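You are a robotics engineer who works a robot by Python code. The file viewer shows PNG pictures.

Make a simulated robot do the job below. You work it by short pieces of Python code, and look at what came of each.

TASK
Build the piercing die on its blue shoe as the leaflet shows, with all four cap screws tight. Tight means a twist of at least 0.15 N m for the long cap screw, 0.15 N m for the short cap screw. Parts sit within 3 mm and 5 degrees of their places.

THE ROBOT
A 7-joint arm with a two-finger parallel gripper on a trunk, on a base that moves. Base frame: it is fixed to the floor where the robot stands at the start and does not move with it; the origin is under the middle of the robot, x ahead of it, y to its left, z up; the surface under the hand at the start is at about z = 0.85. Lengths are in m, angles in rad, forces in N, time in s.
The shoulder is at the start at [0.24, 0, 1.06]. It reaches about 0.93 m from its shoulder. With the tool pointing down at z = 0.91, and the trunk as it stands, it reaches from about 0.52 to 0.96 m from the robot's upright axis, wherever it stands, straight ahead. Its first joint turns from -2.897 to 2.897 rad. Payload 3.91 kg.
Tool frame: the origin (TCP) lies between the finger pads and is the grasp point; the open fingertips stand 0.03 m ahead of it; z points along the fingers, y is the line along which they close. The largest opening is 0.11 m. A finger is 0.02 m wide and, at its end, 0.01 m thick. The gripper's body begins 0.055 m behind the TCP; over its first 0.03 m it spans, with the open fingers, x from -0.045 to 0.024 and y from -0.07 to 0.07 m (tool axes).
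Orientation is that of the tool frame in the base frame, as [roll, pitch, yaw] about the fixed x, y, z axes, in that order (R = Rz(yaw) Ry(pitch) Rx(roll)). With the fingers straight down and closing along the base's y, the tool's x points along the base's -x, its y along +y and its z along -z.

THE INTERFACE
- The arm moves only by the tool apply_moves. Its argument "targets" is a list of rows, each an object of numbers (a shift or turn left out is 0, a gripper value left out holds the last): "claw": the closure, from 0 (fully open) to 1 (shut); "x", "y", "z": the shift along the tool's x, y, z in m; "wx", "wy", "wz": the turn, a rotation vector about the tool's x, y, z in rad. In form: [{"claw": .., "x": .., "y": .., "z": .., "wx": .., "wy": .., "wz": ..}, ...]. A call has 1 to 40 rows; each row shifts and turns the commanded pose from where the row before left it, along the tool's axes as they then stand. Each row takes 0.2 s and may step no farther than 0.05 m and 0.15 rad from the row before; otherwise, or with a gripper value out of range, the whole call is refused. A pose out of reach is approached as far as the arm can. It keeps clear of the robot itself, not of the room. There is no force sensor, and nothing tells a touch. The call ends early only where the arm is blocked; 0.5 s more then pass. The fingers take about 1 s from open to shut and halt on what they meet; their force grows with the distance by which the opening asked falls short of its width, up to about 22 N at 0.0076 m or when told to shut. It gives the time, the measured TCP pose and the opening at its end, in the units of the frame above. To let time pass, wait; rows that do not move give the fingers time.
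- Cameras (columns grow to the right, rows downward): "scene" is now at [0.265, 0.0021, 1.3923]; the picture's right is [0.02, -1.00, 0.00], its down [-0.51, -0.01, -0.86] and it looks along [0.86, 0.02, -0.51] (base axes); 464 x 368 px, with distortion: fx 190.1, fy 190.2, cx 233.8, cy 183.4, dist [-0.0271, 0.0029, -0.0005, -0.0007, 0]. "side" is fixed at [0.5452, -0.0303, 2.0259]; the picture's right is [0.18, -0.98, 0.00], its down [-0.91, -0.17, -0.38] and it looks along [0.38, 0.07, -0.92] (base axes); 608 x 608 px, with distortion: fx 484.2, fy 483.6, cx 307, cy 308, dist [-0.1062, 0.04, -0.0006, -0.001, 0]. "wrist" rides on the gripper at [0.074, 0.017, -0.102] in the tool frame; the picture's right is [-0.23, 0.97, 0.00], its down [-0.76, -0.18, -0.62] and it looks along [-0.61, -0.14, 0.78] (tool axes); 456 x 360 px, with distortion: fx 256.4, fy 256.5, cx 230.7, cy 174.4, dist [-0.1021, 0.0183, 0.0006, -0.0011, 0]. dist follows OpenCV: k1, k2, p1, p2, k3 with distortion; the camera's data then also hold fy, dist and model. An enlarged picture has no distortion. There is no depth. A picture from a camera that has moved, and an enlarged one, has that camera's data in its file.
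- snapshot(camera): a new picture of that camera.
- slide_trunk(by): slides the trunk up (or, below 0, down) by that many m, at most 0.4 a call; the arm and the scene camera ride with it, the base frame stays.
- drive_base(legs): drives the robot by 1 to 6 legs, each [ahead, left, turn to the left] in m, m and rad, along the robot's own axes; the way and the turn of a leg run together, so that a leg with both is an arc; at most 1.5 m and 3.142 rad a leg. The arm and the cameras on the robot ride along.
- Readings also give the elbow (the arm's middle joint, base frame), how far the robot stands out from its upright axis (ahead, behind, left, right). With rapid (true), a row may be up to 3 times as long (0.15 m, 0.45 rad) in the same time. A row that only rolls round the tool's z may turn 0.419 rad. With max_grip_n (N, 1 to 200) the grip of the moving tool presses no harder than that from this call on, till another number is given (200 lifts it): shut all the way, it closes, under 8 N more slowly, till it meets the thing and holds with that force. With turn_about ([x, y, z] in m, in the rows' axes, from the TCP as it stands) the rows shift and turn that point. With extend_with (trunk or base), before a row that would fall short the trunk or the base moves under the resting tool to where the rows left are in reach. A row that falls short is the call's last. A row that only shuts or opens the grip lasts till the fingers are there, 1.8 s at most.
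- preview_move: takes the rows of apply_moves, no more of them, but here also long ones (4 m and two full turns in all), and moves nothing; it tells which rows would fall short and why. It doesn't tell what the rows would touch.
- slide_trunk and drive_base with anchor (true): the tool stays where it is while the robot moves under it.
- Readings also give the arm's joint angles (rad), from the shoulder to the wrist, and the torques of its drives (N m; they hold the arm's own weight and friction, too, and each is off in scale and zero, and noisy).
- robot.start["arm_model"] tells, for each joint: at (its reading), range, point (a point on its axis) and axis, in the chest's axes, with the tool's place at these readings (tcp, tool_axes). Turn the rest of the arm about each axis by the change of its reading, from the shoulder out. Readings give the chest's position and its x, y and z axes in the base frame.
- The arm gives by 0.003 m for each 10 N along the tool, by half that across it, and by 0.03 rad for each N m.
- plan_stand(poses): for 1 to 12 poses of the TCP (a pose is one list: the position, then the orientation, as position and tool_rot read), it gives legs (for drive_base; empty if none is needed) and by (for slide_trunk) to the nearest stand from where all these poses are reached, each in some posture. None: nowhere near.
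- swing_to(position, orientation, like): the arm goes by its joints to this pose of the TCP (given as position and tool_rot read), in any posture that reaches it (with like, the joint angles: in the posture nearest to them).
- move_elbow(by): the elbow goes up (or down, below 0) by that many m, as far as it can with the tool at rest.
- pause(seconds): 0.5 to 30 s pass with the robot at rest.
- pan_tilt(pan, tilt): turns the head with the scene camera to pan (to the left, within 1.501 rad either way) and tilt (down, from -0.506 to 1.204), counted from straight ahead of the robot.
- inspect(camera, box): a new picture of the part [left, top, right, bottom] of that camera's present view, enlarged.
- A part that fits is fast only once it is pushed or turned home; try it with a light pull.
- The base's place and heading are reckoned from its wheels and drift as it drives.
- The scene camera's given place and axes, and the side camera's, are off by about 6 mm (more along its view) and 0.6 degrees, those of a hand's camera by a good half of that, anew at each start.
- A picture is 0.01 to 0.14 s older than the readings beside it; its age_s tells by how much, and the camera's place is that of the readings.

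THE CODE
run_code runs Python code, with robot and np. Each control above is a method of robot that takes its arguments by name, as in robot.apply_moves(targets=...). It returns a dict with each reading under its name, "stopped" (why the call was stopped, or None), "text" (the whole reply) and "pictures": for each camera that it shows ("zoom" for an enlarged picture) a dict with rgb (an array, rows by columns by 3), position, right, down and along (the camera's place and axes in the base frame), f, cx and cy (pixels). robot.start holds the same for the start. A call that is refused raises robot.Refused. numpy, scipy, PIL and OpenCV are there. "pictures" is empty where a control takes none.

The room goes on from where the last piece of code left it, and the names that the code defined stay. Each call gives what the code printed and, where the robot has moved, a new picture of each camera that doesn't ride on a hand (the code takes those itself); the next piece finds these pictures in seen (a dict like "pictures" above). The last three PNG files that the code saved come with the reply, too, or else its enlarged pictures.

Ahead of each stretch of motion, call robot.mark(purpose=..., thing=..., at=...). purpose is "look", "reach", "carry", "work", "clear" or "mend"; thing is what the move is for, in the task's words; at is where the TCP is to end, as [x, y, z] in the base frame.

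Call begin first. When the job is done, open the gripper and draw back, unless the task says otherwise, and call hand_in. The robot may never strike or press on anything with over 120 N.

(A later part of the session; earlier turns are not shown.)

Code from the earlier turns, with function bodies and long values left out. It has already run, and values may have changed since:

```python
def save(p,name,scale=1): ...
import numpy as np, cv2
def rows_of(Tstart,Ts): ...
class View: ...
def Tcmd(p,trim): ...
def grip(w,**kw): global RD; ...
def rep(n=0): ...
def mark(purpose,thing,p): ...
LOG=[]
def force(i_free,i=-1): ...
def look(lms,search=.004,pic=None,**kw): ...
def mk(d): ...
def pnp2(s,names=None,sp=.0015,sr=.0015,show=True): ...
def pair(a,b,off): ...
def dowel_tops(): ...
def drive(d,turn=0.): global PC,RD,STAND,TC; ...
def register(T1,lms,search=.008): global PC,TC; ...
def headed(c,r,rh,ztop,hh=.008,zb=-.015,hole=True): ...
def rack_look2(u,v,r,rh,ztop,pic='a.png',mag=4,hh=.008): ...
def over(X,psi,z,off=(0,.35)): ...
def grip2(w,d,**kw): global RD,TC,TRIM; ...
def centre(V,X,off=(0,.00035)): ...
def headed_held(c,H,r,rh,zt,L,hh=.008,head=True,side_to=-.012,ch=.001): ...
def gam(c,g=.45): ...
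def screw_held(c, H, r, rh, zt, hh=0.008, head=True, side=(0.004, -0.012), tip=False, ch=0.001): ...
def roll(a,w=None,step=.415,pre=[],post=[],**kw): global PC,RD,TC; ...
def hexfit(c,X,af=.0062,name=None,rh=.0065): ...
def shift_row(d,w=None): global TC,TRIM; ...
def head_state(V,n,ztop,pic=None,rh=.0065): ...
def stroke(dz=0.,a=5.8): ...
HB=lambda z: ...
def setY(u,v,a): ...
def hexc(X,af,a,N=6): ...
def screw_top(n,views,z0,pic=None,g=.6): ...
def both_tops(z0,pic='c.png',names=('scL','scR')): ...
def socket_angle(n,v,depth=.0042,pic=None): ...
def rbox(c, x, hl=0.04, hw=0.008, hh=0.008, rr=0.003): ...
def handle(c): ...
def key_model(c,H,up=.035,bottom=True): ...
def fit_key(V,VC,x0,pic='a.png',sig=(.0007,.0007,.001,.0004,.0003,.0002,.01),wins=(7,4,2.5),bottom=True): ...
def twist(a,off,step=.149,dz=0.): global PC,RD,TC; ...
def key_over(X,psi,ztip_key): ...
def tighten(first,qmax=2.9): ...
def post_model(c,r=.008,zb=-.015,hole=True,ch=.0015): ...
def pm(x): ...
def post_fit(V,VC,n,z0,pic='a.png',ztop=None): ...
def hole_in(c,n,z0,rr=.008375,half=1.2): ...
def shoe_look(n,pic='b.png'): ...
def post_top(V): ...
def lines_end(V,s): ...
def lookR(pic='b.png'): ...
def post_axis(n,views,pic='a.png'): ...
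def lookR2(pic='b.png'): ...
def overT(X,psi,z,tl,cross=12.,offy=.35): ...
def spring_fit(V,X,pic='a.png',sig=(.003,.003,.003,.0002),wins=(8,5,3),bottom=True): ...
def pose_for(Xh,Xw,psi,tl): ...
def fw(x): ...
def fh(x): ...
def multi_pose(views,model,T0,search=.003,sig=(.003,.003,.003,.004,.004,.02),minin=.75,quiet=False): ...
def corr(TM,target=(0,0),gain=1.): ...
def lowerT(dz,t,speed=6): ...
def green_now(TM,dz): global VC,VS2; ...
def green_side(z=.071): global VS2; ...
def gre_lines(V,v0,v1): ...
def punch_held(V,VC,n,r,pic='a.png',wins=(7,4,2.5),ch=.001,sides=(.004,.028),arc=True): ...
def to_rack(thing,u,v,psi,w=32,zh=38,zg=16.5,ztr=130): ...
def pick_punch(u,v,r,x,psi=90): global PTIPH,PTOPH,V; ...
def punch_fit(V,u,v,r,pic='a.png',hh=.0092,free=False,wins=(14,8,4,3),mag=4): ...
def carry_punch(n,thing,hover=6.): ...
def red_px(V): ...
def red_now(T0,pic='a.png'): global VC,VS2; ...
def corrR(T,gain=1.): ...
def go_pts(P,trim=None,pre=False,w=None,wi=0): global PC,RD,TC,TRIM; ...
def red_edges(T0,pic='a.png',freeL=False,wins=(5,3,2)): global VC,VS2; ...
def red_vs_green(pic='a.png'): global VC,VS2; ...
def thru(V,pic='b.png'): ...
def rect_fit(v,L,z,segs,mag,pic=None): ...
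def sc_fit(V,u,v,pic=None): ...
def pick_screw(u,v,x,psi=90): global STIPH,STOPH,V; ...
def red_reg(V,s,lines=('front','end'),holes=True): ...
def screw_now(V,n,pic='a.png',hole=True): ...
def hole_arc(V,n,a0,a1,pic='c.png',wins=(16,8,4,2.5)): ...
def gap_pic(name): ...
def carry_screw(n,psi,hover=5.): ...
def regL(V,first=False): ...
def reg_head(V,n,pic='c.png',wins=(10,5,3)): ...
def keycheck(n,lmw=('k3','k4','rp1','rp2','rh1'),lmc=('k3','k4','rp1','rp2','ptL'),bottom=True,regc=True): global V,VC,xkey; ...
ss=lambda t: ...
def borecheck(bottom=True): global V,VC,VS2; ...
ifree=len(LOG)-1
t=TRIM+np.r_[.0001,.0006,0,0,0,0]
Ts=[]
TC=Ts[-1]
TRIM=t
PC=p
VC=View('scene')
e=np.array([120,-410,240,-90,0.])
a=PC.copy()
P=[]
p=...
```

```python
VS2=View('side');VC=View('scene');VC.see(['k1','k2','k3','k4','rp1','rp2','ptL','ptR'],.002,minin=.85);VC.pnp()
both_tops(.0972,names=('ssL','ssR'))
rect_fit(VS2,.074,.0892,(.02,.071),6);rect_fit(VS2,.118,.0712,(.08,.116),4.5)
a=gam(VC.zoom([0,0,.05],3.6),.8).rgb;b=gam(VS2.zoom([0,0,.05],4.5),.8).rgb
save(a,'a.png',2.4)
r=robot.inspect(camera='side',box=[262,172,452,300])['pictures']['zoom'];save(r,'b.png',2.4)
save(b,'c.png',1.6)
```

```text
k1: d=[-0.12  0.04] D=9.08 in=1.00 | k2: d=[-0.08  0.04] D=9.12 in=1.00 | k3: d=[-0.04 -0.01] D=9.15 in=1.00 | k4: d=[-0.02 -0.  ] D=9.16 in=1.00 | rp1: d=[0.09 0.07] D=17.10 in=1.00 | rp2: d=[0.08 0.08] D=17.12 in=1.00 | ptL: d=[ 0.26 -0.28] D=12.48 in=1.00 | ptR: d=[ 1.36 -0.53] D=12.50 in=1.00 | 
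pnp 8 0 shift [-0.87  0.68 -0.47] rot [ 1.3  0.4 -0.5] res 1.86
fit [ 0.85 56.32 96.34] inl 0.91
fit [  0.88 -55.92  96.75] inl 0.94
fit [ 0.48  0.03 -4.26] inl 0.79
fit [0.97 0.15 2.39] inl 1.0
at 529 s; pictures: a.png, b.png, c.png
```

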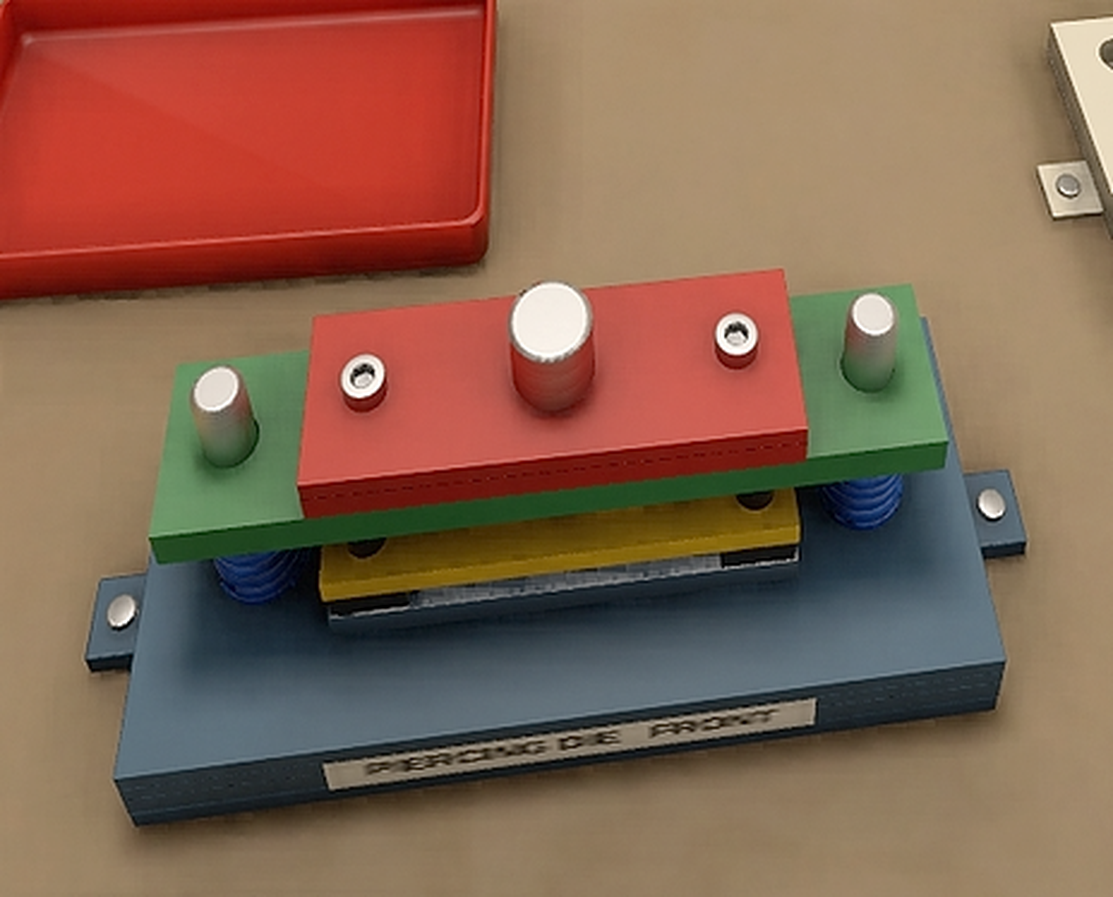

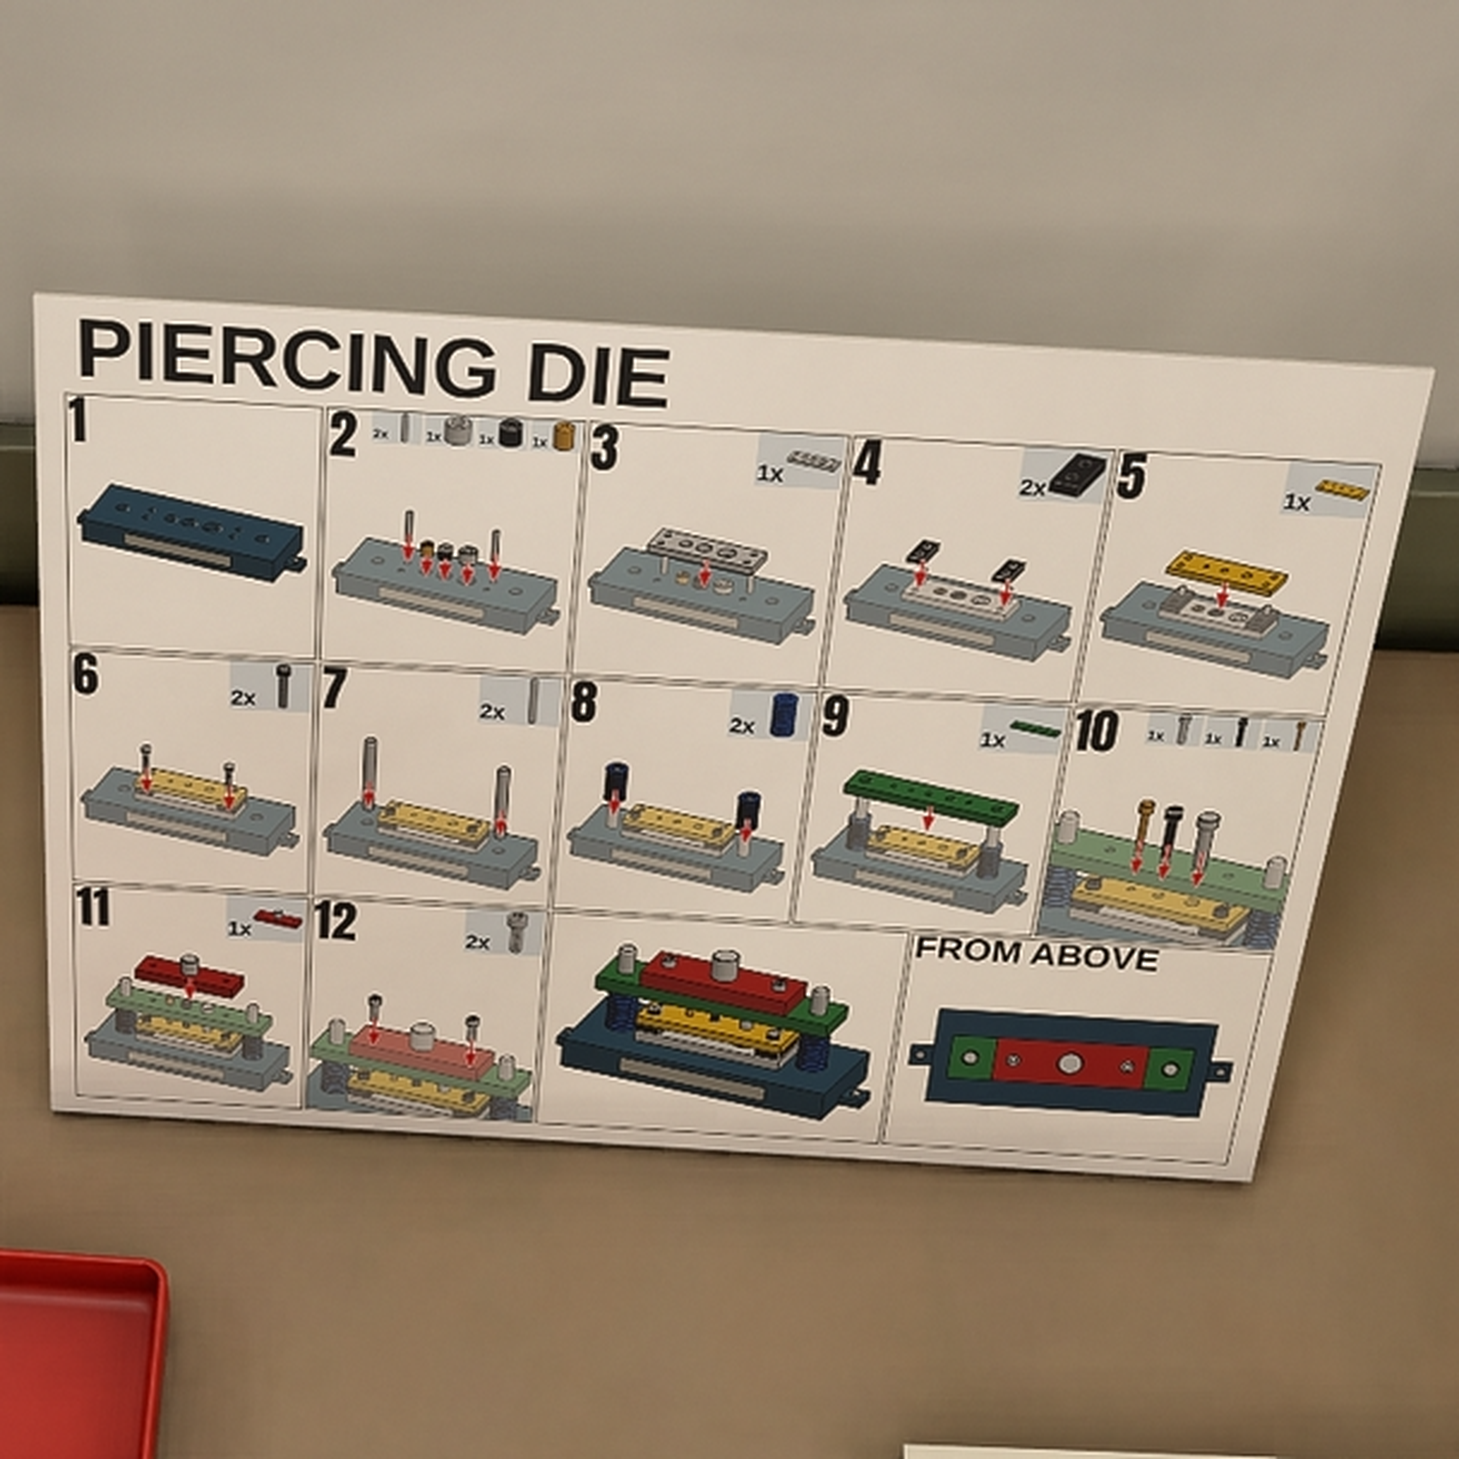

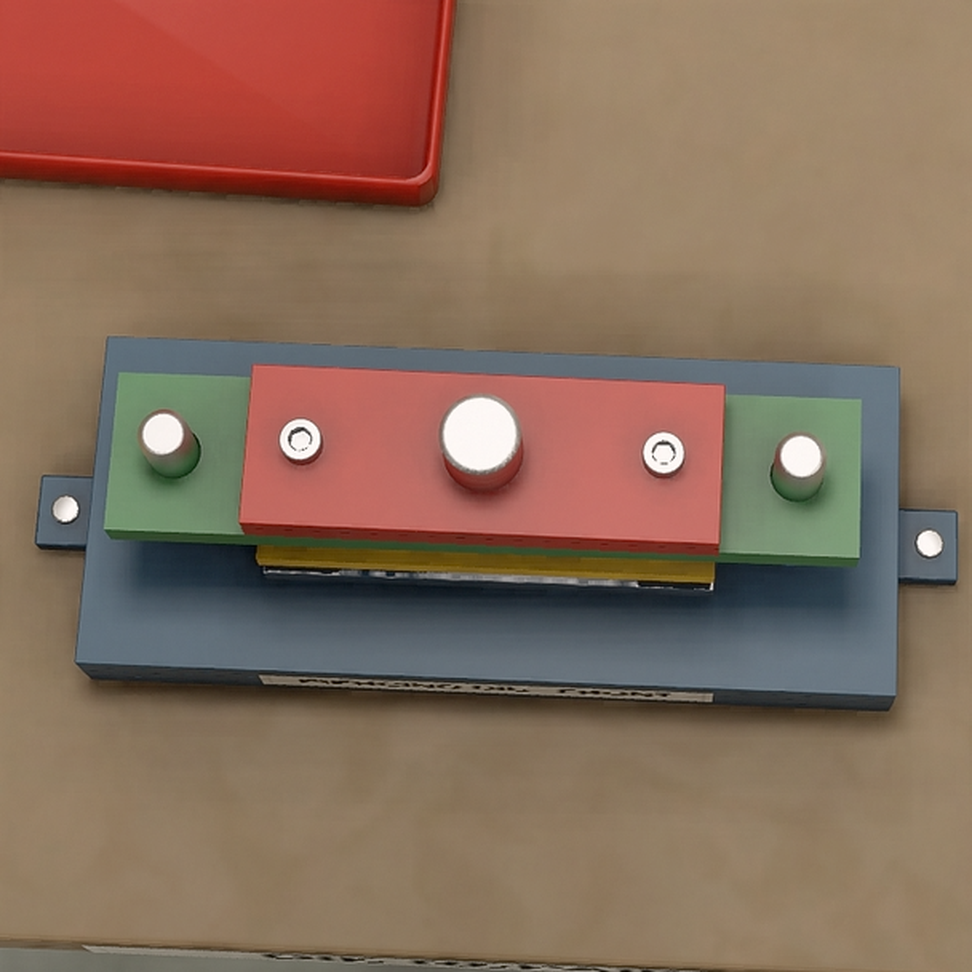

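Request:
hand_in()

```text
Handed in.
```

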